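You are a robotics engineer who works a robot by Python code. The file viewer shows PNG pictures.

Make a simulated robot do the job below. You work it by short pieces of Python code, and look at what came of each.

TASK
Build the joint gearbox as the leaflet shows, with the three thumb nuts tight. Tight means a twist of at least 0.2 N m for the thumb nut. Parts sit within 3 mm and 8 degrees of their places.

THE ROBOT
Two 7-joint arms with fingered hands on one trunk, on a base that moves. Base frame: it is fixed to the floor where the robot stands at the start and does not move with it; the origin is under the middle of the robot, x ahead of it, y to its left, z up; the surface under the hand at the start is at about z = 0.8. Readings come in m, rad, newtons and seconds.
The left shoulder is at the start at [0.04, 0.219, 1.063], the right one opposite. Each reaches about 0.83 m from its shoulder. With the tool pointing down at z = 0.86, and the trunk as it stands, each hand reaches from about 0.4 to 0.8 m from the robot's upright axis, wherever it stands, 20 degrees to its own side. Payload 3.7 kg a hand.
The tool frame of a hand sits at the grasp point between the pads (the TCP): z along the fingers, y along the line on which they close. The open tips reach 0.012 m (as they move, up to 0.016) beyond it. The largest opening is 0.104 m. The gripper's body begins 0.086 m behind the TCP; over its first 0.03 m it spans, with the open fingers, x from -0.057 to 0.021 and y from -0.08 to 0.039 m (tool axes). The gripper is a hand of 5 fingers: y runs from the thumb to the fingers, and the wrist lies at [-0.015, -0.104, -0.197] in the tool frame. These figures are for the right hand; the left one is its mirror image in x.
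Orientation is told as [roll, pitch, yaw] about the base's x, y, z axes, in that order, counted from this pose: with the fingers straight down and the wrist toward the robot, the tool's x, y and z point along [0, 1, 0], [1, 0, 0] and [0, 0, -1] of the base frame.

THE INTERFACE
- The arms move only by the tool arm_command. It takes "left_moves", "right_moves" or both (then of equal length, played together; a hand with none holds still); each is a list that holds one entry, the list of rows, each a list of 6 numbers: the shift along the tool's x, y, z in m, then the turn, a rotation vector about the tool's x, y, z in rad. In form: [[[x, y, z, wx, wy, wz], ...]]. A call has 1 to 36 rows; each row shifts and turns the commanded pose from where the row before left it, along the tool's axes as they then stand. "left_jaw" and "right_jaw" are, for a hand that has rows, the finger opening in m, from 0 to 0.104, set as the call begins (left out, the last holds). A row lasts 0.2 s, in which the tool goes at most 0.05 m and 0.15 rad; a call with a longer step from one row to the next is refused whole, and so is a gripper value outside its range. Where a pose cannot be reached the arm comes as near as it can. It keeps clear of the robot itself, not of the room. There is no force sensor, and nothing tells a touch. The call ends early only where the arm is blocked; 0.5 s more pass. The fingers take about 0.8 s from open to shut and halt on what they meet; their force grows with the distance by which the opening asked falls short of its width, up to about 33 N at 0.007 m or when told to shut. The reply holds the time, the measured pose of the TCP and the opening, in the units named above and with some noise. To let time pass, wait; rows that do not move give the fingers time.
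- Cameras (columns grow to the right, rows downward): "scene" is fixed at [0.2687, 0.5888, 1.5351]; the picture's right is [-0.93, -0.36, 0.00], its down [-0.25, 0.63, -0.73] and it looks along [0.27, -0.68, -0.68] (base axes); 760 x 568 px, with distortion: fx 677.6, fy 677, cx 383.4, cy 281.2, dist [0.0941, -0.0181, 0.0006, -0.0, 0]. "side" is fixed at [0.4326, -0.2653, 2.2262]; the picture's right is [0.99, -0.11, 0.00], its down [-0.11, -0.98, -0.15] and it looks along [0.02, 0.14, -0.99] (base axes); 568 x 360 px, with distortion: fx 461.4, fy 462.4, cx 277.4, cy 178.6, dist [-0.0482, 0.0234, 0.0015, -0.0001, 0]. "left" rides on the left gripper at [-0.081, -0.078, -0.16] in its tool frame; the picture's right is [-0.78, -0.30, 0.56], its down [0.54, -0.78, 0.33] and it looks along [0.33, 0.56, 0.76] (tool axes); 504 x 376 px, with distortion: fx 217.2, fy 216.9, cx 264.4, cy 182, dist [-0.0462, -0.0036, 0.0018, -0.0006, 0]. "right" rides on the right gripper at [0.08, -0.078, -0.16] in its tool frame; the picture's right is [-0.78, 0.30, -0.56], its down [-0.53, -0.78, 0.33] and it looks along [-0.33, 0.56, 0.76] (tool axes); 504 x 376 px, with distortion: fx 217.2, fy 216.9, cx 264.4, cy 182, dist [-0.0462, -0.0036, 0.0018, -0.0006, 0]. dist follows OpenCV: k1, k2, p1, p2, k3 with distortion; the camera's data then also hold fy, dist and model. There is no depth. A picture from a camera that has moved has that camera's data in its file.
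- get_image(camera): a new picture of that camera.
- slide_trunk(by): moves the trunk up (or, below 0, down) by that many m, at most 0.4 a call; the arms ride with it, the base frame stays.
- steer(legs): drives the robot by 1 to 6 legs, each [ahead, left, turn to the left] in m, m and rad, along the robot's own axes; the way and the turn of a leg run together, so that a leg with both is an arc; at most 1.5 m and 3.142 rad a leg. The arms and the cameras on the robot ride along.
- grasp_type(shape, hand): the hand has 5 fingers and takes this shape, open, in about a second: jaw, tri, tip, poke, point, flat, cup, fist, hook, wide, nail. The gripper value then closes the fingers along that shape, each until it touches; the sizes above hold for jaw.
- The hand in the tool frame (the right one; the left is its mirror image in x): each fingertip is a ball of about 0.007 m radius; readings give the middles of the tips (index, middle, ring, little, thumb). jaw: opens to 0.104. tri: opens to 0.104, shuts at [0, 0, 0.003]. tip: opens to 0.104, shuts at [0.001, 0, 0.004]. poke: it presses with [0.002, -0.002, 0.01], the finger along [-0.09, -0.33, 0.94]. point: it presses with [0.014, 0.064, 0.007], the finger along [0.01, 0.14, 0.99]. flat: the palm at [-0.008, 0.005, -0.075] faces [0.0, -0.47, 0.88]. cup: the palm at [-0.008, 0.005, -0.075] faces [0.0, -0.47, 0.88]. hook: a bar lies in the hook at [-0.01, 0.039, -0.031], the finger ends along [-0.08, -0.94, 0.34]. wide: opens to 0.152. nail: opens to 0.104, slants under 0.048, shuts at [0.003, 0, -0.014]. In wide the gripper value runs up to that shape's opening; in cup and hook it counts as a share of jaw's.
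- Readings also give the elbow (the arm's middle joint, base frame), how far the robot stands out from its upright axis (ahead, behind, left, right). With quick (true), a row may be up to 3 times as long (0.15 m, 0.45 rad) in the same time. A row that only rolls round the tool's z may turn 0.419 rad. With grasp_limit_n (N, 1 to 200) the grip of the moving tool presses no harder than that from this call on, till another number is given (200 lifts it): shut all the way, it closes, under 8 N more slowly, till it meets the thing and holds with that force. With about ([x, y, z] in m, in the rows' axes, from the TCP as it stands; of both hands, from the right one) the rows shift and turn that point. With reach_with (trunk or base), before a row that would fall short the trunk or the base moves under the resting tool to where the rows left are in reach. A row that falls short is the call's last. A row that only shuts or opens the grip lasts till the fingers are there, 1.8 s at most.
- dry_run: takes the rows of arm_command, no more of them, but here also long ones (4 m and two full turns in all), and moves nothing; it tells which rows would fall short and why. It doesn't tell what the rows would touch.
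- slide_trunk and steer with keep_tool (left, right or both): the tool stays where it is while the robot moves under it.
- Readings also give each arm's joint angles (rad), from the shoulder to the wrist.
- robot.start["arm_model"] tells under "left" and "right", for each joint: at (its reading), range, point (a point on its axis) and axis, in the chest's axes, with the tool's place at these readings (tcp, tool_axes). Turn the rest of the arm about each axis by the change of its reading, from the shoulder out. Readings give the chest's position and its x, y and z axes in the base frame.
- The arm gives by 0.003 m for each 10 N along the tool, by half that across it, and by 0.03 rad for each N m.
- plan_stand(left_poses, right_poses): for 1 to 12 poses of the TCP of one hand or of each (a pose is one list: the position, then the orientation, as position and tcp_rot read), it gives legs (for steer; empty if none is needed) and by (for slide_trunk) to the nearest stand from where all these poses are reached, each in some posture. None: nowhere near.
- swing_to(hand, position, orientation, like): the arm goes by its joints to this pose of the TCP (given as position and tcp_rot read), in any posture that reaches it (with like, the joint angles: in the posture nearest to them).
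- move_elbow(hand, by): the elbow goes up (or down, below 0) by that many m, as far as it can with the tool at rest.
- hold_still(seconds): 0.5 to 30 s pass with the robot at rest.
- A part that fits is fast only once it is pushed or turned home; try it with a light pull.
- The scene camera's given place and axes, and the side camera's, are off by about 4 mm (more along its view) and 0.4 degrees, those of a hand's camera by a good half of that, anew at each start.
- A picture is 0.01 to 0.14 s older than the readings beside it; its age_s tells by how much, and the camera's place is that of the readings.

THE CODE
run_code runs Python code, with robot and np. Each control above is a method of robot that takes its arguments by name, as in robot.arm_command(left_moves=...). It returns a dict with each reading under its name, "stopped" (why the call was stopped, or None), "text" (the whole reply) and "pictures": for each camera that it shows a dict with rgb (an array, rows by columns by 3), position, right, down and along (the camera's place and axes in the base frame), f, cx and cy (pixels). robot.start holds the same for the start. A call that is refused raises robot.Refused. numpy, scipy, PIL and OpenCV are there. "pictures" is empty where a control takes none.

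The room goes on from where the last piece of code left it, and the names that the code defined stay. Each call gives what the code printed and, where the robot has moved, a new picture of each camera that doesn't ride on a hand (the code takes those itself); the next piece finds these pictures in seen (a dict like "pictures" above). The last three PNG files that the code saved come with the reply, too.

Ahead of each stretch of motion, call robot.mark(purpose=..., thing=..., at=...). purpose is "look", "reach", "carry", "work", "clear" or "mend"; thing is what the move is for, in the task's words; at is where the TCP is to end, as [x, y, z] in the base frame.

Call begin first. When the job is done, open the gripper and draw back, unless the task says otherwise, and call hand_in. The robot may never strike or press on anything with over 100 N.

Request:
begin()

```text
The code runs in /workdir/runs/start0.
t: 0.0
left_position: [0.5344, 0.1476, 1.1079]
left_tcp_rot: [0.002, 0.002, -0.001]
left_gripper_width: 0.1036
left_shape: jaw
left_fingertips: [[-0.0056, 0.0573, 0.0026], [0.0112, 0.0594, 0.0037], [0.0286, 0.0595, 0.0001], [0.0427, 0.0575, -0.0185], [0.0006, -0.0593, 0.0024]]
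left_joint angles: [1.634, 0.443, -0.796, 1.566, 0.988, -1.995, 0.782]
left_elbow: [0.3314, 0.3428, 1.0961]
right_position: [0.505, -0.2605, 1.0987]
right_tcp_rot: [0.001, 0.001, 0.0]
right_gripper_width: 0.1037
right_shape: jaw
right_fingertips: [[0.0063, 0.0579, 0.0031], [-0.0116, 0.0589, 0.0042], [-0.0276, 0.0597, -0.0003], [-0.043, 0.0576, -0.0185], [-0.0007, -0.0589, 0.0021]]
right_joint angles: [1.656, 0.82, -0.862, 1.709, -1.918, 1.878, -2.443]
right_elbow: [0.2665, -0.4434, 1.0941]
trunk travel left (down, up): [-0.3, 0.171]
robot x, y, heading: [0.0009, -0.0014, 0.004]
stands out: [0.611, 0.398, 0.42, 0.521]
chest position: [0.0019, -0.0007, 1.0631]
chest axes: [[1.0, 0.0, -0.0022], [0.0, 1.0, 0.0006], [0.0022, -0.0006, 1.0]]
at 0 s; pictures: scene, side
```

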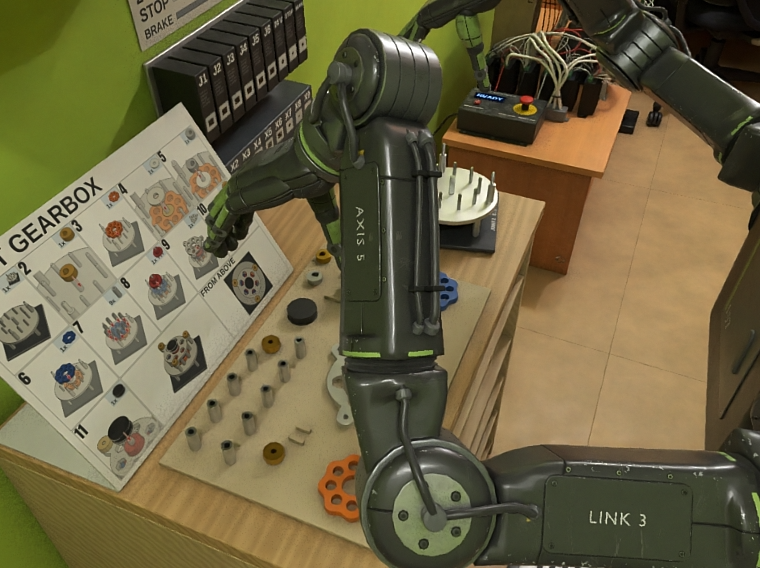

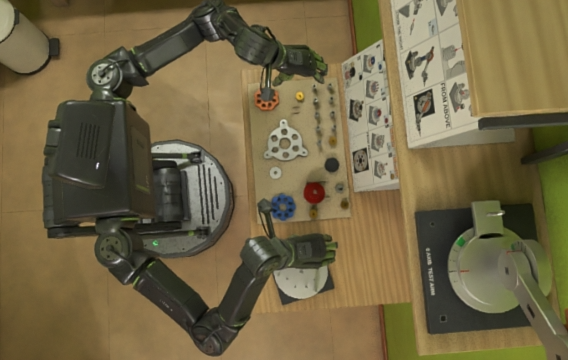

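```python
from PIL import Image
import cv2, json
print(robot.start.keys())
print(robot.start['arm_model'])
P={}
for c in ['scene','side','left','right']:
    r=robot.get_image(camera=c)
    p=r['pictures'][c]
    P[c]=p
    print(c,{k:v for k,v in p.items() if k!='rgb'})
    Image.fromarray(p['rgb']).save(f'{c}0.png')
def up(img,box,s,name):
    x0,y0,x1,y1=box
    im=cv2.resize(img[y0:y1,x0:x1],None,fx=s,fy=s,interpolation=cv2.INTER_CUBIC)
    Image.fromarray(im).save(name)
up(P['left']['rgb'],(0,0,504,376),2,'a.png')
up(P['right']['rgb'],(0,0,504,376),2,'b.png')
up(P['scene']['rgb'],(0,90,320,500),3,'c.png')
```

```text
dict_keys(['stopped', 'text', 't', 'left_position', 'left_tcp_rot', 'left_gripper_width', 'left_shape', 'left_fingertips', 'left_joint angles', 'left_elbow', 'right_position', 'right_tcp_rot', 'right_gripper_width', 'right_shape', 'right_fingertips', 'right_joint angles', 'right_elbow', 'trunk travel left (down, up)', 'robot x, y, heading', 'stands out', 'chest position', 'chest axes', 'pictures', 'arm_model'])
{'left': {'at': [1.63293, 0.44331, -0.79517, 1.56504, 0.98855, -1.99526, 0.78261], 'range': [[-1.15192, 2.96706], [-0.40143, 2.56563], [-2.56563, 2.56563], [0.03491, 2.51327], [-2.86234, 2.86234], [-2.00713, 2.00713], [-3.00197, 3.00197]], 'point': [[0.0377, 0.1513, 0.0006], [0.0377, 0.2198, 0.0005], [0.1235, 0.2606, 0.006], [0.3289, 0.343, 0.0332], [0.3718, 0.2915, 0.1017], [0.4247, 0.1637, 0.2448], [0.4579, 0.1636, 0.201]], 'axis': [[0.0, -1.0, 0.0006], [-0.0642, 0.0006, 0.9979], [-0.9015, -0.429, -0.0577], [0.3455, -0.6329, -0.6928], [-0.2659, 0.642, -0.7191], [-0.5617, -0.7094, -0.4257], [-0.6045, 0.0005, 0.7966]], 'slides': [False, False, False, False, False, False, False], 'tcp': [0.5298, 0.1485, 0.048], 'tool_axes': [[0.0, 1.0, -0.0007],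 [1.0, 0.0, 0.0033], [0.0033, -0.0007, -1.0]]}, 'right': {'at': [1.65597, 0.8203, -0.86254, 1.7078, -1.91881, 1.87745, -2.44311], 'range': [[-1.15192, 2.96706], [-0.40143, 2.56563], [-2.56563, 2.56563], [0.03491, 2.51327], [-2.86234, 2.86234], [-2.00713, 2.00713], [-3.00197, 3.00197]], 'point': [[0.0377, -0.15, 0.0008], [0.0377, -0.2185, 0.0008], [0.1023, -0.2881, 0.0065], [0.2631, -0.4401, 0.0337], [0.3154, -0.3957, 0.1007], [0.3948, -0.2735, 0.2363], [0.4281, -0.2736, 0.1925]], 'axis': [[0.0, -1.0, 0.0006], [0.0872, -0.0006, -0.9962], [0.6794, -0.7313, 0.0599], [-0.5402, -0.4432, 0.7154], [0.3992, 0.6135, 0.6814], [-0.5123, 0.7656, -0.3892], [0.6045, -0.0006, -0.7966]], 'slides': [False, False, False, False, False, False, False], 'tcp': [0.4999, -0.2587, 0.0394], 'tool_axes': [[0.0, 1.0, -0.0007], [1.0, 0.0, 0.0033], [0.0033, -0.0007, -1.0]]}}
scene {'position': array([0.2687, 0.5888, 1.5351]), 'right': array([-0.9319, -0.3627,  0.    ]), 'down': array([-0.2465,  0.6333, -0.7336]), 'along': array([ 0.266 , -0.6836, -0.6796]), 'f': 677.6, 'cx': 383.4, 'cy': 281.2, 'fy': 677.0, 'dist': array([ 0.0941, -0.0181,  0.0006, -0.    ,  0.    ]), 'model': 'radial', 'age_s': 0.072}
side {'position': array([ 0.4326, -0.2653,  2.2262]), 'right': array([ 0.9942, -0.1079,  0.    ]), 'down': array([-0.1068, -0.9836, -0.1453]), 'along': array([ 0.0157,  0.1444, -0.9894]), 'f': 461.4, 'cx': 277.4, 'cy': 178.6, 'fy': 462.4, 'dist': array([-0.0482,  0.0234,  0.0015, -0.0001,  0.    ]), 'model': 'radial', 'age_s': 0.106}
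left {'position': array([0.4572, 0.0656, 1.2675]), 'right': array([-0.2964, -0.777 , -0.5554]), 'down': array([-0.7777,  0.534 , -0.3319]), 'along': array([ 0.5544,  0.3336, -0.7625]), 'f': 217.2, 'cx': 264.4, 'cy': 182.0, 'fy': 216.9, 'dist': array([-0.0462, -0.0036,  0.0018, -0.0006,  0.    ]), 'model': 'radial', 'age_s': 0.037}
right {'position': array([ 0.4273, -0.1795,  1.2595]), 'right': array([ 0.2971, -0.7764,  0.5557]), 'down': array([-0.777 , -0.5349, -0.3319]), 'along': array([ 0.5551, -0.3332, -0.7622]), 'f': 217.2, 'cx': 264.4, 'cy': 182.0, 'fy': 216.9, 'dist': array([-0.0462, -0.0036,  0.0018, -0.0006,  0.    ]), 'model': 'radial', 'age_s': 0.023}
at 0 s; pictures: a.png, b.png, c.png
```

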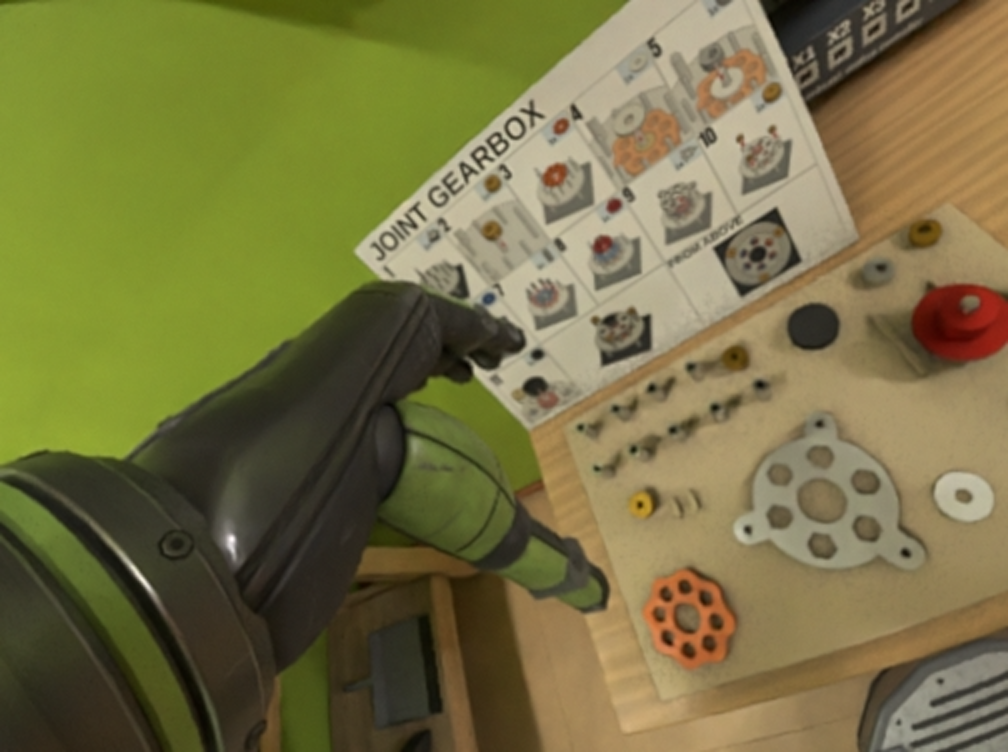

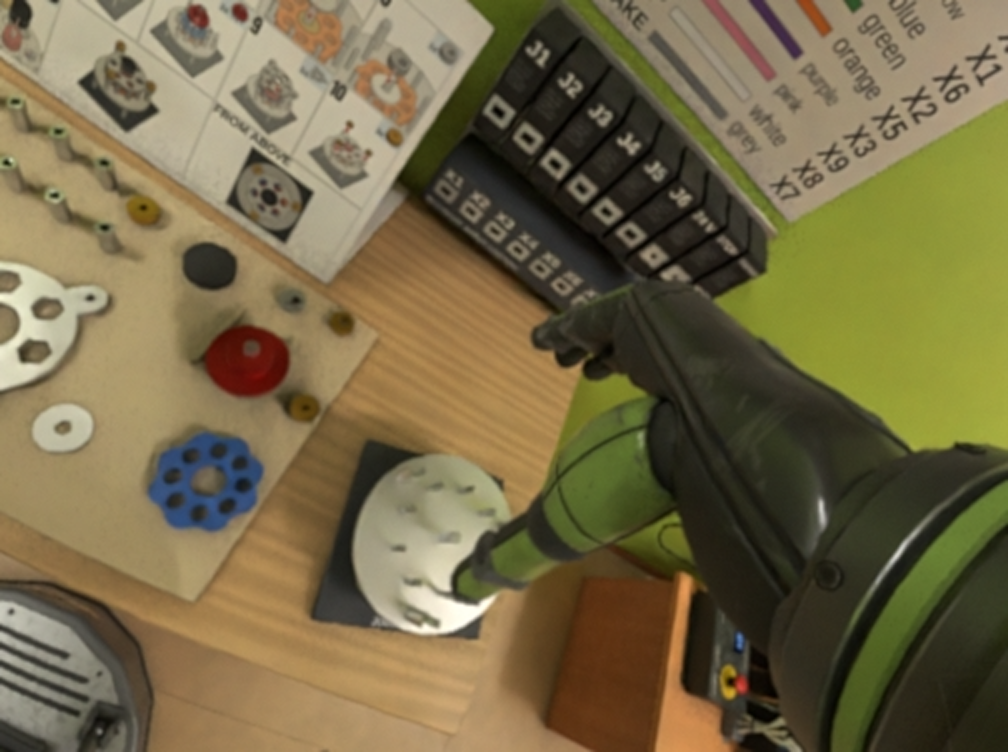

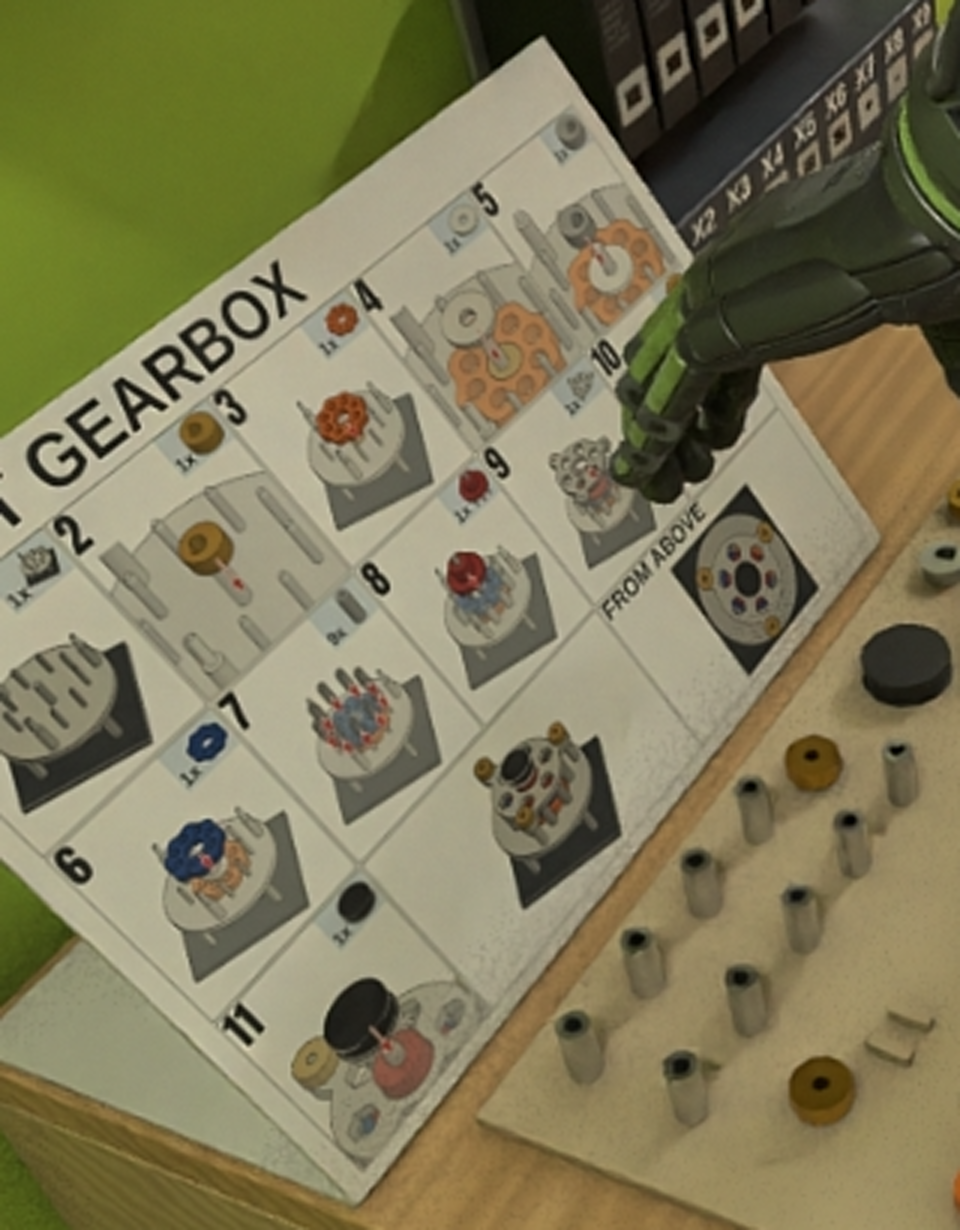

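```python
def grab(c,n=6):
    acc=None;ps=[]
    for i in range(n):
        p=robot.get_image(camera=c)['pictures'][c]
        ps.append(p)
        acc=p['rgb'].astype(float) if acc is None else acc+p['rgb']
    q=dict(ps[-1]); q['rgb']=np.clip(acc/n+0.5,0,255).astype(np.uint8)
    for k in ['position','right','down','along']:
        q[k]=np.mean([p[k] for p in ps],axis=0)
    return q
for c in ['scene','side','left','right']:
    P[c]=grab(c,8)
P0=dict(P)
def up(img,box,s,name,grid=0,gamma=1.0):
    x0,y0,x1,y1=box
    im=cv2.resize(img[y0:y1,x0:x1],None,fx=s,fy=s,interpolation=cv2.INTER_CUBIC)
    if gamma!=1.0: im=(255*(im/255.)**gamma).astype(np.uint8)
    if grid:
        im=im.copy()
        for x in range((x0//grid+1)*grid,x1,grid):
            X=int((x-x0+0.5)*s); cv2.line(im,(X,0),(X,8),(255,255,0),1); cv2.putText(im,str(x),(X-12,20),0,0.4,(255,255,0),1)
        for y in range((y0//grid+1)*grid,y1,grid):
            Y=int((y-y0+0.5)*s); cv2.line(im,(0,Y),(8,Y),(255,255,0),1); cv2.putText(im,str(y),(10,Y+4),0,0.4,(255,255,0),1)
    Image.fromarray(im).save(name)
up(P['scene']['rgb'],(0,190,160,350),7,'a.png')
up(P['scene']['rgb'],(100,110,260,300),6,'b.png')
up(P['side']['rgb'],(230,60,410,320),5,'c.png',grid=20)
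```

```text
at 0 s; pictures: a.png, b.png, c.png
```

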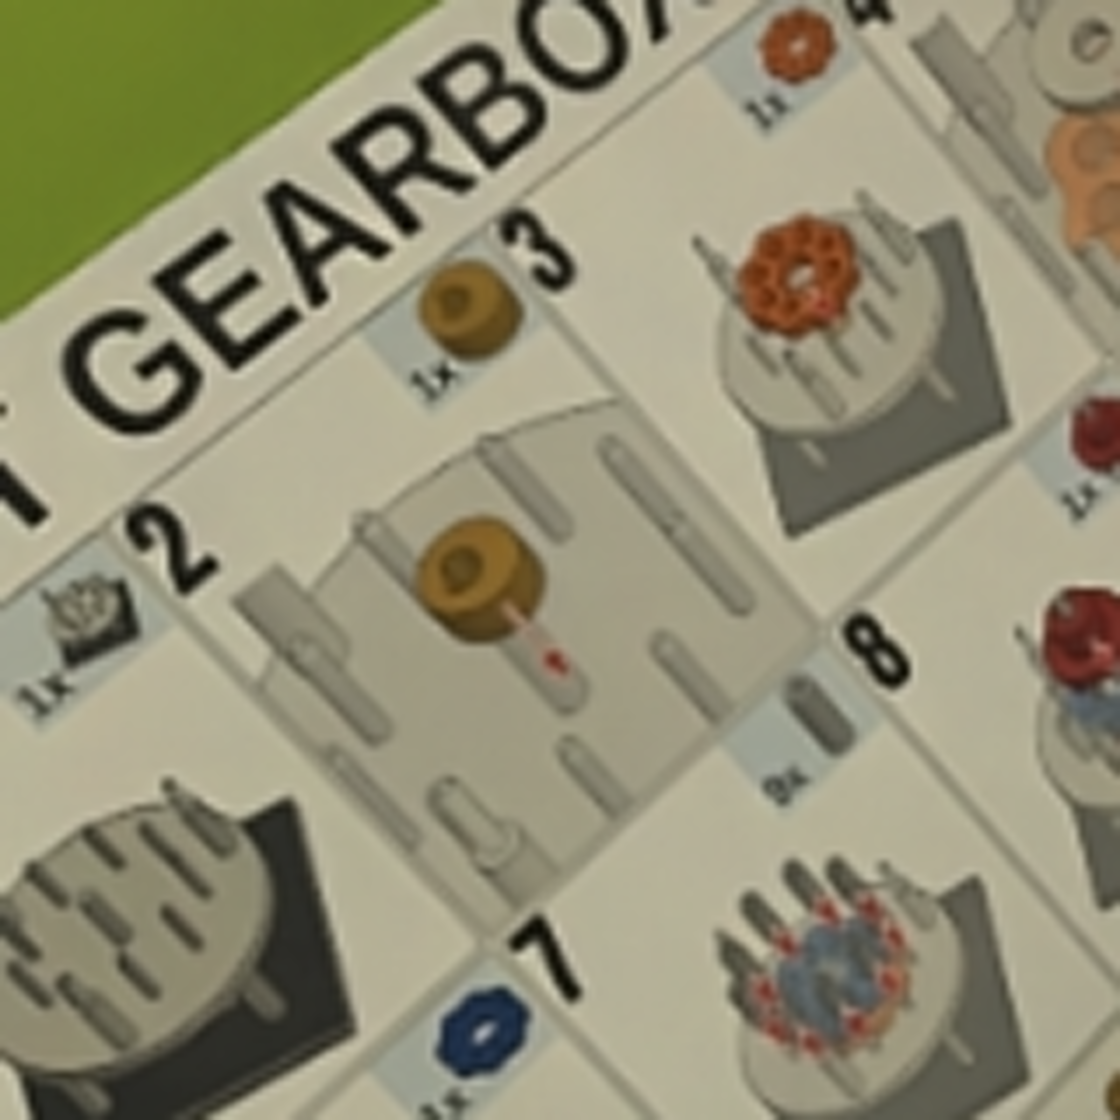

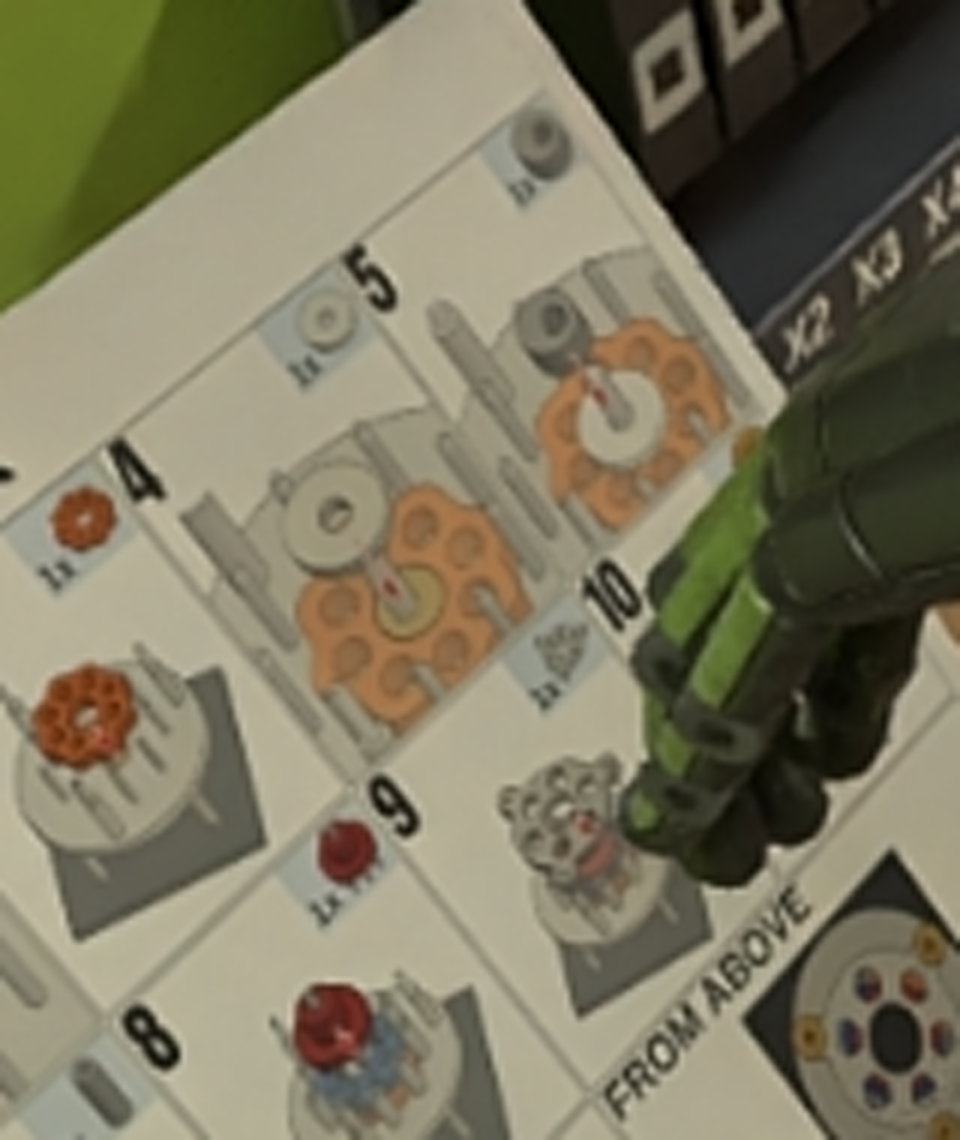

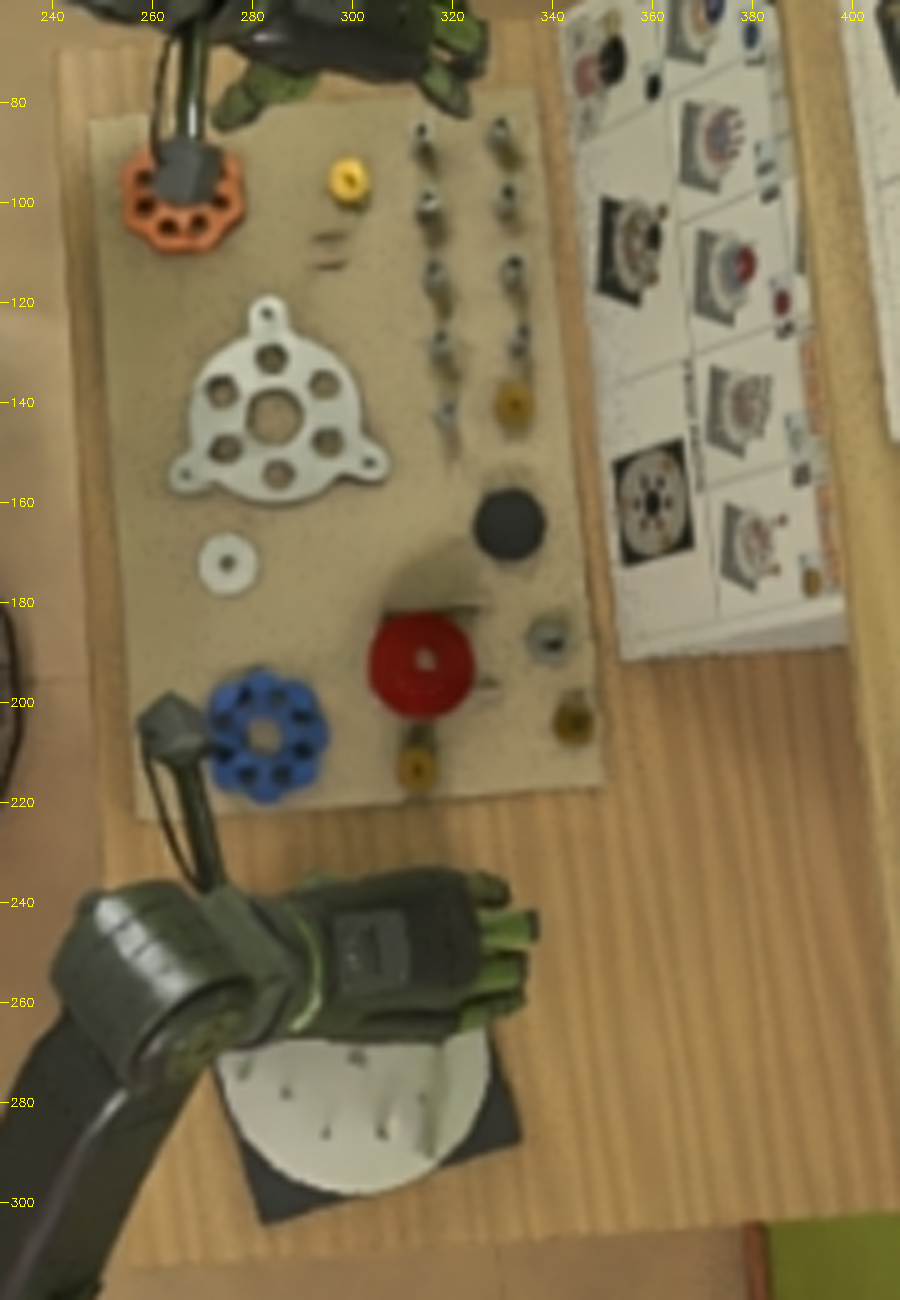

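```python
up(P['scene']['rgb'],(170,230,350,500),5,'a.png',grid=20)
up(P['scene']['rgb'],(420,130,520,320),6,'b.png',grid=20)
up(P['right']['rgb'],(60,110,270,330),5,'c.png',grid=20)
```

```text
at 0 s; pictures: a.png, b.png, c.png
```

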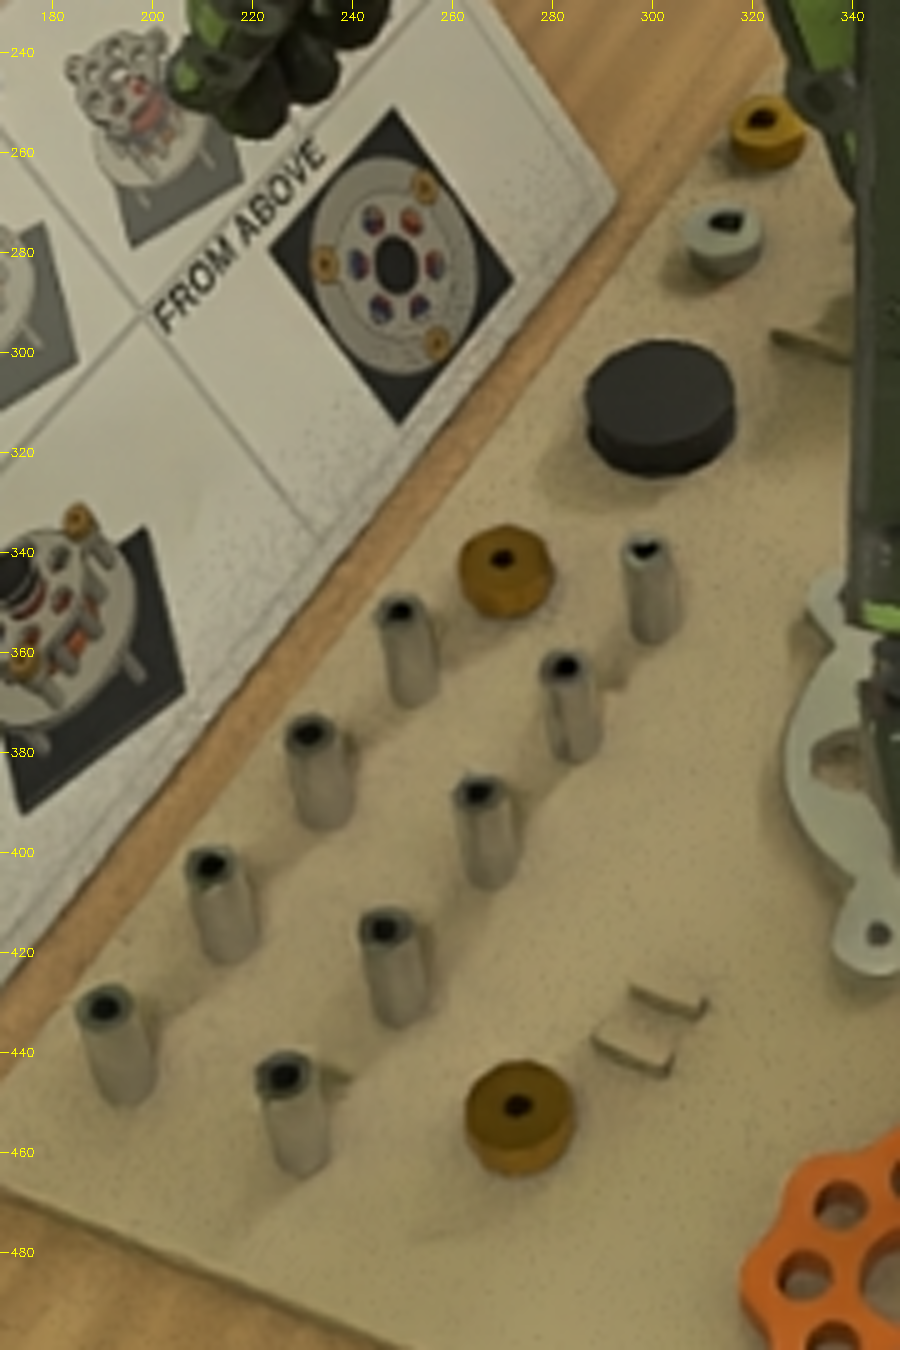

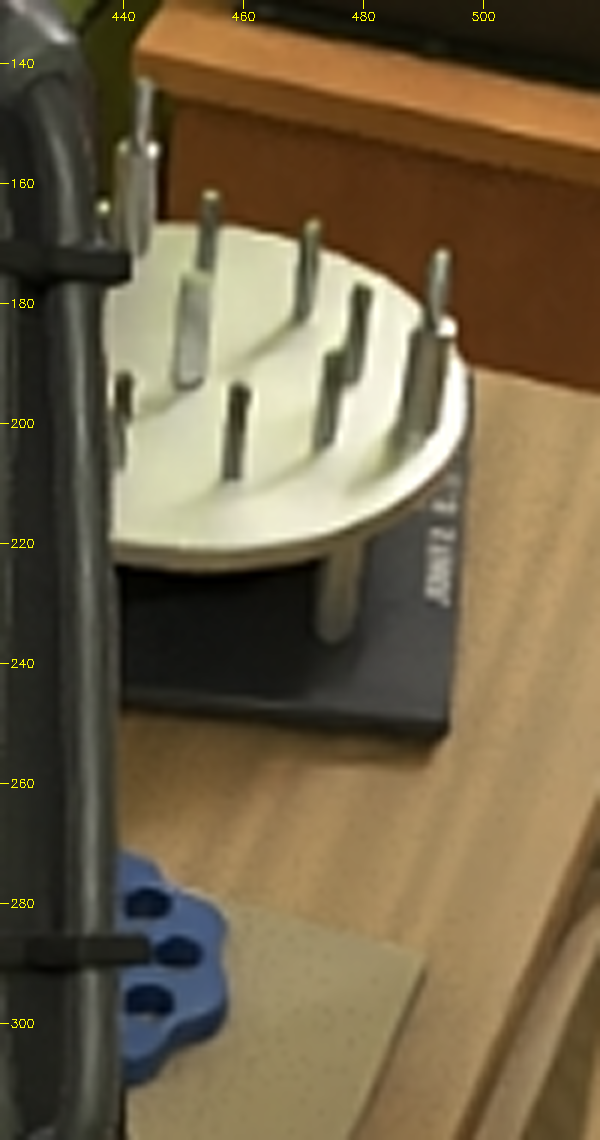

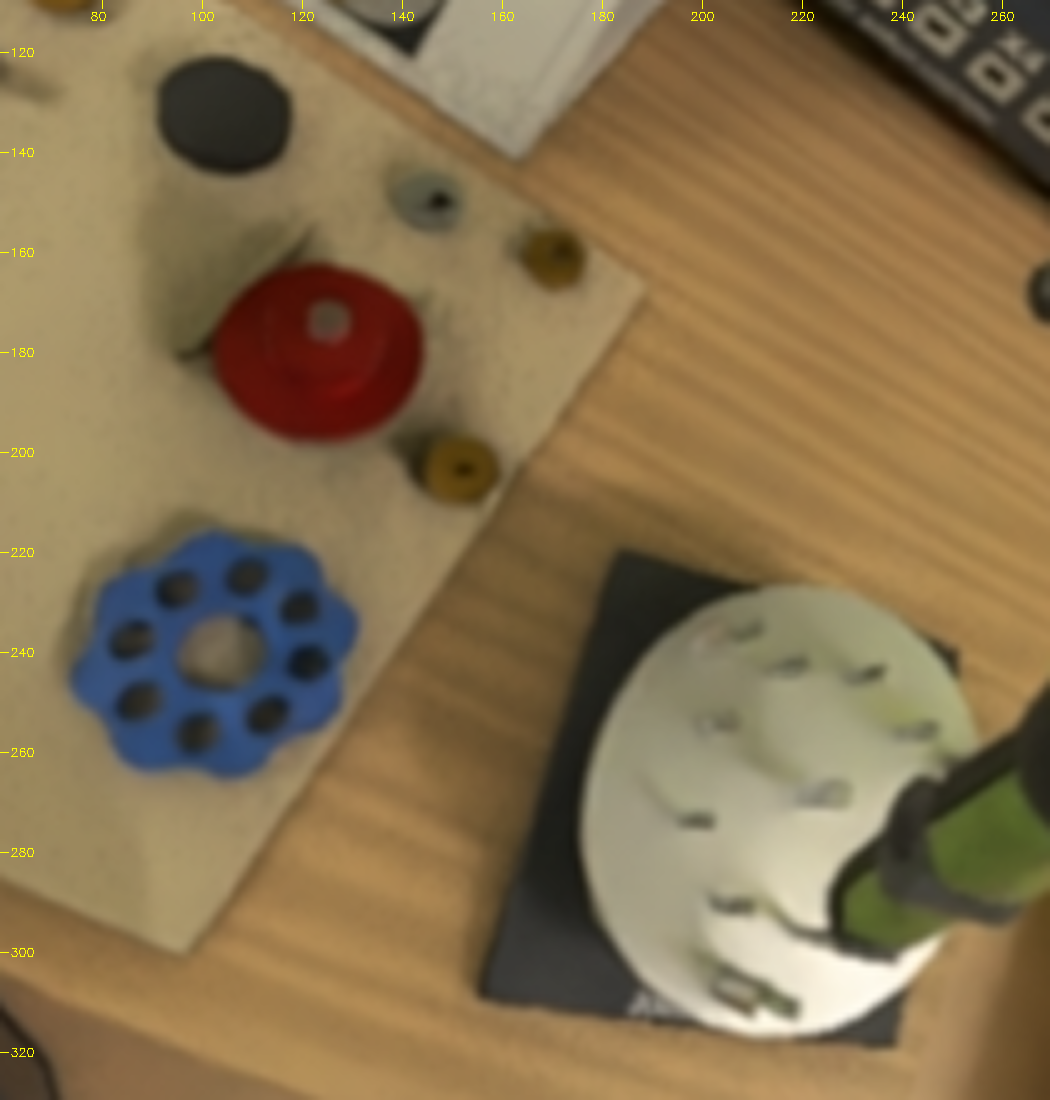

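```python
from scipy.spatial.transform import Rotation as Rot
from scipy.optimize import least_squares
np.set_printoptions(precision=4,suppress=True,linewidth=150)
def K_(p): return np.array([[p['f'],0,p['cx']],[0,p['fy'],p['cy']],[0,0,1.]])
def Rc_(p):
    M=np.array([p['right'],p['down'],p['along']],float)
    u,s,vt=np.linalg.svd(M); return u@vt
def proj(p,X):
    X=np.atleast_2d(np.array(X,float)); Y=(X-p['position'])@Rc_(p).T
    x=Y[:,0]/Y[:,2]; y=Y[:,1]/Y[:,2]; k1,k2,p1,p2,k3=p['dist']
    r2=x*x+y*y; d=1+k1*r2+k2*r2*r2+k3*r2**3
    xd=x*d+2*p1*x*y+p2*(r2+2*x*x); yd=y*d+p1*(r2+2*y*y)+2*p2*x*y
    return np.stack([p['f']*xd+p['cx'],p['fy']*yd+p['cy']],1)
def ray(p,uv):
    n=cv2.undistortPointsIter(np.array(uv,float).reshape(-1,1,2),K_(p),np.array(p['dist'],float),None,None,(3,50,1e-10)).reshape(-1,2)
    d=np.c_[n,np.ones(len(n))]@Rc_(p); return d/np.linalg.norm(d,axis=1)[:,None]
def onz(p,uv,z):
    d=ray(p,uv); t=(z-p['position'][2])/d[:,2]; o=p['position']+d*t[:,None]
    return o[0] if len(o)==1 else o
def tri(obs):
    A=np.zeros((3,3));b=np.zeros(3)
    for p,uv in obs:
        d=ray(p,uv)[0]; M=np.eye(3)-np.outer(d,d); A+=M; b+=M@p['position']
    X=np.linalg.solve(A,b)
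    X=least_squares(lambda X:np.concatenate([proj(p,X)[0]-uv for p,uv in obs]),X).x
    return X,[np.round(proj(p,X)[0]-uv,1) for p,uv in obs]
def ortho(p,cx,cy,z,half,res=0.0002,name=None,grid=0.01,gamma=1.0,hy=None):
    # picture up = +x, picture left = +y
    hy=hy or half
    nx=int(2*half/res); ny=int(2*hy/res)
    xs=cx+half-(np.arange(nx)+0.5)*res; ys=cy+hy-(np.arange(ny)+0.5)*res
    Y,X=np.meshgrid(ys,xs)
    uv=proj(p,np.stack([X.ravel(),Y.ravel(),np.full(X.size,z)],1)).reshape(nx,ny,2).astype(np.float32)
    im=cv2.remap(p['rgb'],uv[...,0],uv[...,1],cv2.INTER_CUBIC)
    if gamma!=1.0: im=(255*(im/255.)**gamma).astype(np.uint8)
    if grid:
        for x in np.arange(np.ceil((cx-half)/grid)*grid,cx+half,grid):
            r=int((cx+half-x)/res); cv2.line(im,(0,r),(8,r),(255,255,0),1); cv2.putText(im,'%.3f'%x,(10,r+4),0,0.35,(255,255,0),1)
        for y in np.arange(np.ceil((cy-hy)/grid)*grid,cy+hy,grid):
            c=int((cy+hy-y)/res); cv2.line(im,(c,0),(c,8),(255,255,0),1); cv2.putText(im,'%.3f'%y,(c-18,20),0,0.35,(255,255,0),1)
    if name: Image.fromarray(im).save(name)
    return im
up(P['left']['rgb'],(270,150,490,350),5,'a.png',grid=20)
up(P['right']['rgb'],(0,30,120,240),5,'b.png',grid=20)
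up(P['left']['rgb'],(390,90,504,220),7,'c.png',grid=20)
```

```text
at 0 s; pictures: a.png, b.png, c.png
```

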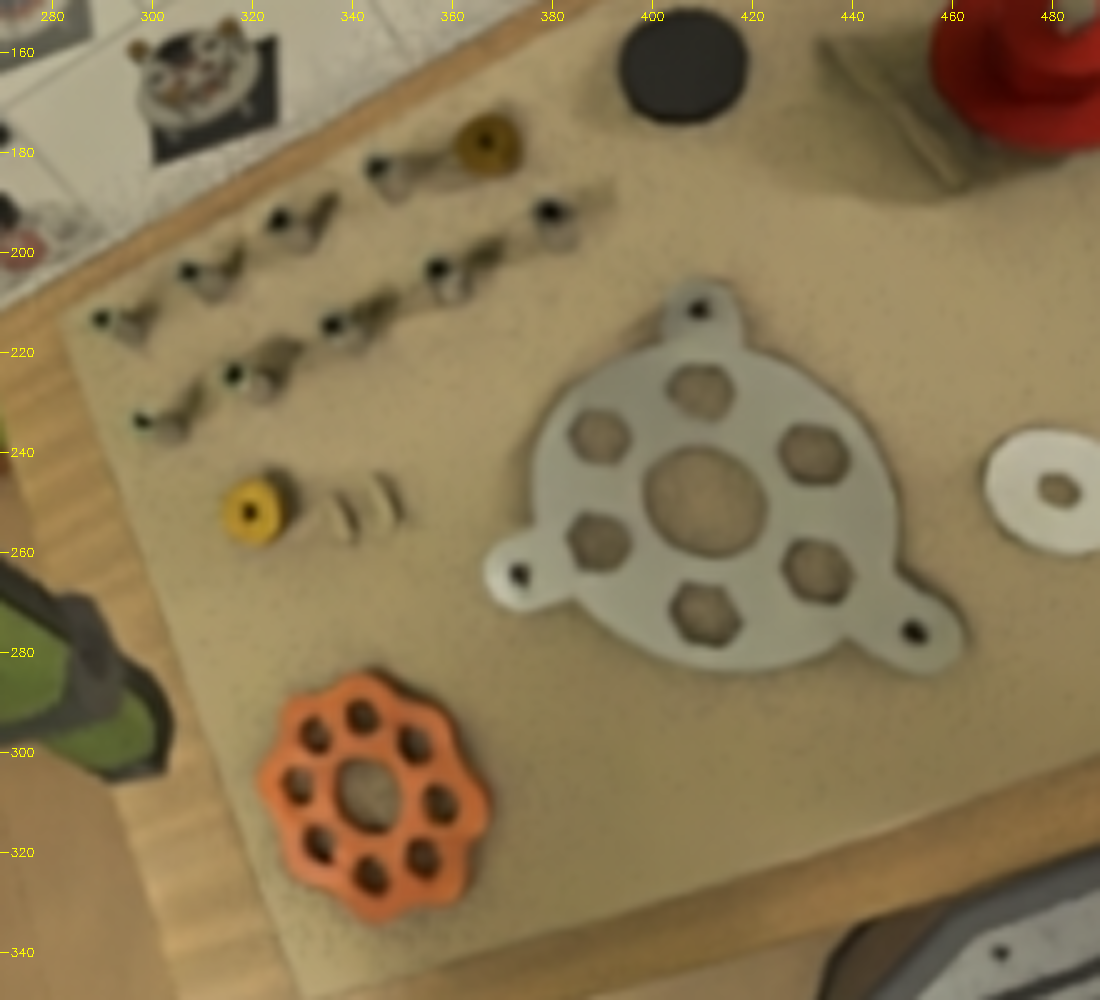

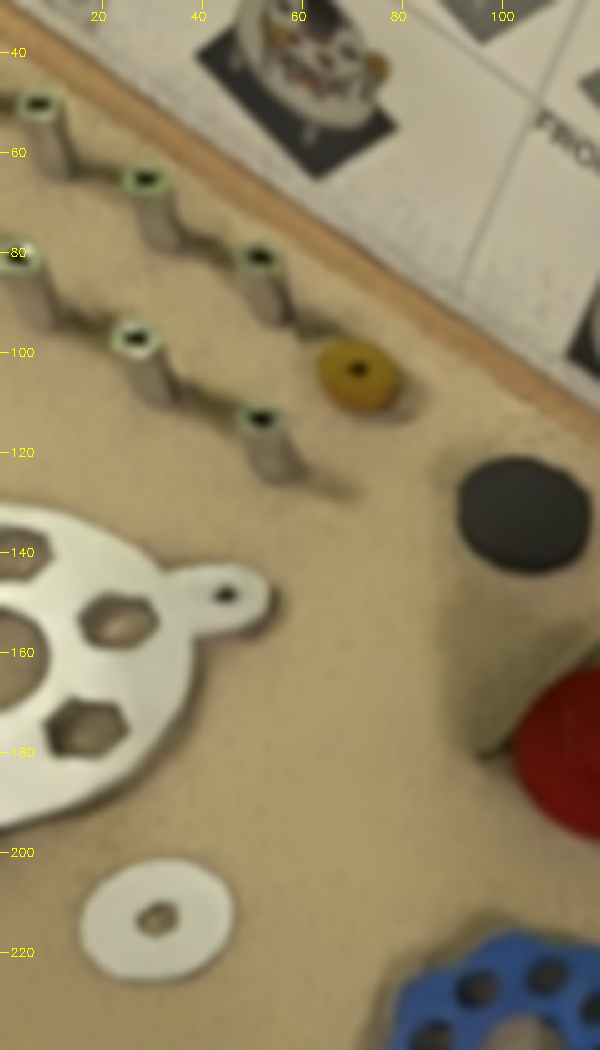

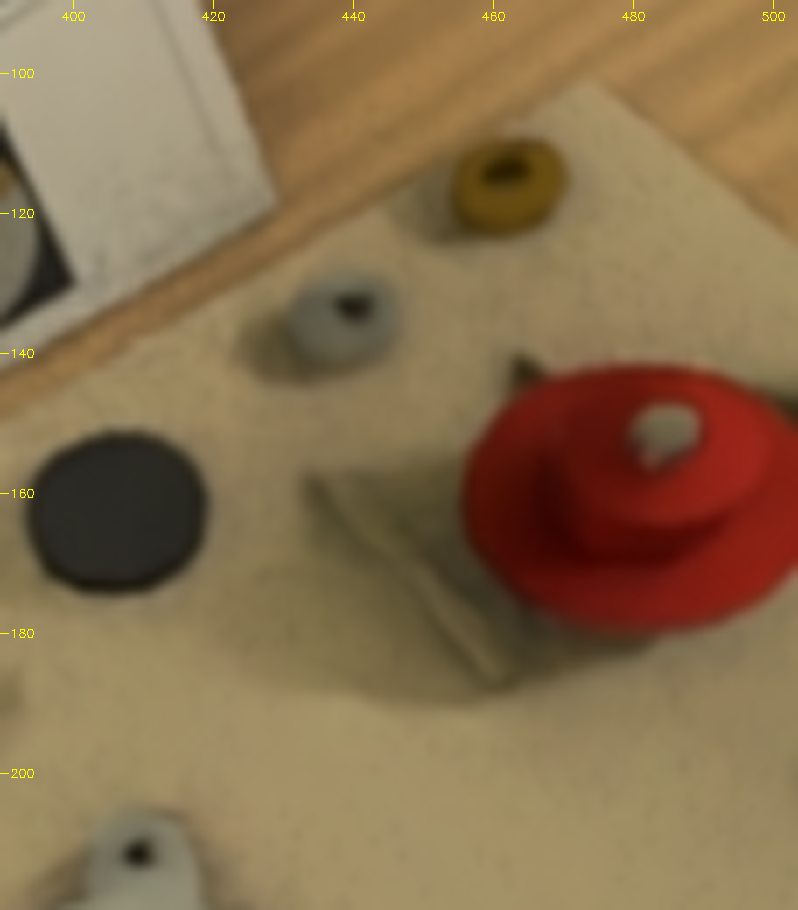

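```python
def dark(p,uv,r=3.0,it=4):
    g=p['rgb'].astype(float).sum(2); u,v=uv
    for i in range(it):
        x0=max(int(u-r-1),0);x1=int(u+r+3);y0=max(int(v-r-1),0);y1=int(v+r+3)
        sub=g[y0:y1,x0:x1]; Y,X=np.mgrid[y0:y0+sub.shape[0],x0:x0+sub.shape[1]]
        m=(X-u)**2+(Y-v)**2<=r*r
        lo=sub[m].min(); hi=np.percentile(sub[m],70)
        w=np.clip(lo+0.7*(hi-lo)-sub,0,None)*m
        u=(w*X).sum()/w.sum(); v=(w*Y).sum()/w.sum()
    return np.array([u,v])
F={ # name: scene, side, left, right
'rA1':((190.5,431),(330,85.5),(289.5,213.5),None),
'rA2':((211.5,402.5),(331,99),(307,204),(7,50)),
'rA3':((231.5,376),(332,113),(325.5,193.5),(29,65)),
'rA4':((249.5,351.5),(333,127),(345,183),(51,81)),
'rB1':((226.5,444.5),(314,86),(298,233.5),None),
'rB2':((246.5,415),(315.5,100),(316,224.5),None),
'rB3':((265,387.5),(316,114),(336,214.5),(3,81)),
'rB4':((282.5,362.5),(317.5,128),(357,203.5),(27,97)),
'rB5':((298.5,339.5),(319,142),(379.5,192),(51.5,113)),
'nut1':((273,450.5),(299.5,95.5),(319.5,252),None),
'nut2':((270,341),(332.5,140.5),(366.5,178),(71,103)),
'nut3':(None,(313,213.5),None,(152,203)),
'eccG':((314.5,273.5),(340,188),(440,133),(147,149.5)),
'eccB':((322,253),(344,203),(461.5,114),(171.5,159)),
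'cv1':((345,416),(283,122),(373,264),None),
'cv2':(None,(303.5,152),(409,211),(45,148)),
'cv3':(None,(266.5,154),(452,276),None),
}
cams=['scene','side','left','right']
OB={}
for k,v in F.items():
    obs=[(P[c],dark(P[c],uv,3.0 if c=='scene' else 2.5)) for c,uv in zip(cams,v) if uv is not None]
    OB[k]={c:dark(P[c],uv,3.0 if c=='scene' else 2.5) for c,uv in zip(cams,v) if uv is not None}
    X,e=tri(obs); print(k,X,[tuple(x) for x in e])
```

```text
rA1 [0.6598 0.2208 0.8374] [(np.float64(1.8), np.float64(0.6)), (np.float64(2.7), np.float64(-3.3)), (np.float64(0.2), np.float64(-1.4))]
rA2 [0.6563 0.1774 0.8407] [(np.float64(2.4), np.float64(0.7)), (np.float64(1.9), np.float64(-2.2)), (np.float64(-1.3), np.float64(-0.7)), (np.float64(1.0), np.float64(-0.4))]
rA3 [0.655  0.1322 0.841 ] [(np.float64(2.6), np.float64(0.7)), (np.float64(2.2), np.float64(-2.5)), (np.float64(-1.1), np.float64(-0.7)), (np.float64(1.0), np.float64(-0.5))]
rA4 [0.6535 0.0868 0.8411] [(np.float64(2.7), np.float64(0.7)), (np.float64(1.9), np.float64(-3.0)), (np.float64(-1.3), np.float64(-0.9)), (np.float64(1.1), np.float64(-0.2))]
rB1 [0.6089 0.2226 0.8378] [(np.float64(1.8), np.float64(0.5)), (np.float64(2.4), np.float64(-2.4)), (np.float64(-0.2), np.float64(-1.4))]
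rB2 [0.6096 0.1753 0.834 ] [(np.float64(2.3), np.float64(0.7)), (np.float64(3.0), np.float64(-4.8)), (np.float64(0.9), np.float64(-2.2))]
rB3 [0.6044 0.1337 0.8415] [(np.float64(2.7), np.float64(0.7)), (np.float64(2.4), np.float64(-2.2)), (np.float64(-1.1), np.float64(-0.8)), (np.float64(0.9), np.float64(-0.5))]
rB4 [0.603  0.0884 0.8415] [(np.float64(2.7), np.float64(0.6)), (np.float64(2.2), np.float64(-1.9)), (np.float64(-1.1), np.float64(-0.5)), (np.float64(0.9), np.float64(-0.5))]
rB5 [0.6018 0.0432 0.8417] [(np.float64(2.9), np.float64(0.5)), (np.float64(1.8), np.float64(-1.9)), (np.float64(-1.5), np.float64(-0.7)), (np.float64(0.9), np.float64(-0.3))]
nut1 [0.5604 0.2012 0.8215] [(np.float64(2.0), np.float64(0.5)), (np.float64(2.0), np.float64(-2.0)), (np.float64(-0.6), np.float64(-1.7))]
nut2 [0.6464 0.0463 0.8233] [(np.float64(2.9), np.float64(0.7)), (np.float64(2.2), np.float64(-2.4)), (np.float64(-1.2), np.float64(-0.6)), (np.float64(1.2), np.float64(-0.5))]
nut3 [ 0.5515 -0.1742  0.8388] [(np.float64(0.3), np.float64(-2.0)), (np.float64(0.8), np.float64(0.9))]
eccG [ 0.6494 -0.1066  0.8206] [(np.float64(3.1), np.float64(0.7)), (np.float64(1.6), np.float64(-1.8)), (np.float64(-1.6), np.float64(-1.0)), (np.float64(1.1), np.float64(-0.1))]
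eccB [ 0.6596 -0.1564  0.8208] [(np.float64(3.5), np.float64(0.5)), (np.float64(2.3), np.float64(-1.7)), (np.float64(-1.9), np.float64(-0.7)), (np.float64(1.0), np.float64(0.0))]
cv1 [0.4995 0.1204 0.8166] [(np.float64(2.7), np.float64(0.4)), (np.float64(2.3), np.float64(-1.6)), (np.float64(-1.1), np.float64(-1.7))]
cv2 [0.549  0.0183 0.8207] [(np.float64(1.5), np.float64(-1.7)), (np.float64(0.6), np.float64(-0.2)), (np.float64(-0.3), np.float64(0.7))]
cv3 [0.4333 0.0222 0.7993] [(np.float64(1.2), np.float64(0.1)), (np.float64(0.1), np.float64(0.5))]
at 0 s; pictures: none, as the robot has not moved
```

```python
def adj(p,d):  # d: 3 shift + 3 rot in the camera's own axes
    q=dict(p); R=Rc_(p); q['position']=p['position']+R.T@d[:3]
    R2=(R.T@Rot.from_rotvec(d[3:]).as_matrix()).T
    q['right'],q['down'],q['along']=R2
    return q
names=[k for k in OB if k not in('rB2','cv3','rA1')]
X0=np.array([tri([(P0[c],uv) for c,uv in OB[k].items()])[0] for k in names])
sig={'scene':[.004,.004,.007,.007,.007,.007],'side':[.004,.004,.007,.007,.007,.007],'left':[.0022]*3+[.004]*3,'right':[.0022]*3+[.004]*3}
def res(x):
    D=x[:24].reshape(4,6); X=x[24:].reshape(-1,3); r=[]
    Q={c:adj(P0[c],D[i]) for i,c in enumerate(cams)}
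    for i,c in enumerate(cams): r+=list(D[i]/sig[c])
    for k,Xk in zip(names,X):
        for c,uv in OB[k].items(): r+=list((proj(Q[c],Xk)[0]-uv)/0.3)
    zs=[Xk[2] for k,Xk in zip(names,X) if k[0]=='r']; r+=list((zs-np.mean(zs))/0.0003)
    return np.array(r)
s=least_squares(res,np.r_[np.zeros(24),X0.ravel()],loss='soft_l1')
CD={c:s.x[:24].reshape(4,6)[i] for i,c in enumerate(cams)}
print(CD,np.sqrt(np.mean(s.fun**2)))
for k,Xk in zip(names,s.x[24:].reshape(-1,3)): print(k,Xk)
Q={c:adj(P0[c],CD[c]) for c in cams}
ortho(Q['side'],0.54,-0.08,0.81,0.18,0.0005,'a.png',grid=0.02*2,hy=0.38);
ortho(Q['scene'],0.63,-0.12,0.822,0.06,0.00015,'b.png');
ortho(Q['right'],0.51,-0.35,0.85,0.11,0.00025,'c.png',grid=0.02);
```

```text
{'scene': array([ 0.0003, -0.0008,  0.0016, -0.0027,  0.0056,  0.0023]), 'side': array([ 0.0005, -0.0003, -0.0004,  0.0043,  0.0028, -0.0026]), 'left': array([-0.0002,  0.0002,  0.0012, -0.0006, -0.002 , -0.0011]), 'right': array([ 0.0005,  0.0005, -0.0007, -0.0007, -0.0003,  0.0006])} 0.5424453225688578
rA2 [0.6536 0.1768 0.842 ]
rA3 [0.6524 0.1319 0.842 ]
rA4 [0.651  0.0868 0.842 ]
rB1 [0.6047 0.2232 0.8419]
rB3 [0.6023 0.1336 0.8421]
rB4 [0.6009 0.0884 0.842 ]
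rB5 [0.5998 0.0435 0.842 ]
nut1 [0.5571 0.2017 0.824 ]
nut2 [0.6439 0.0465 0.8241]
nut3 [ 0.5572 -0.1724  0.8197]
eccG [ 0.6471 -0.1054  0.8212]
eccB [ 0.6575 -0.155   0.8212]
cv1 [0.497  0.1215 0.8183]
cv2 [0.5505 0.0204 0.8174]
at 0 s; pictures: a.png, b.png, c.png
```

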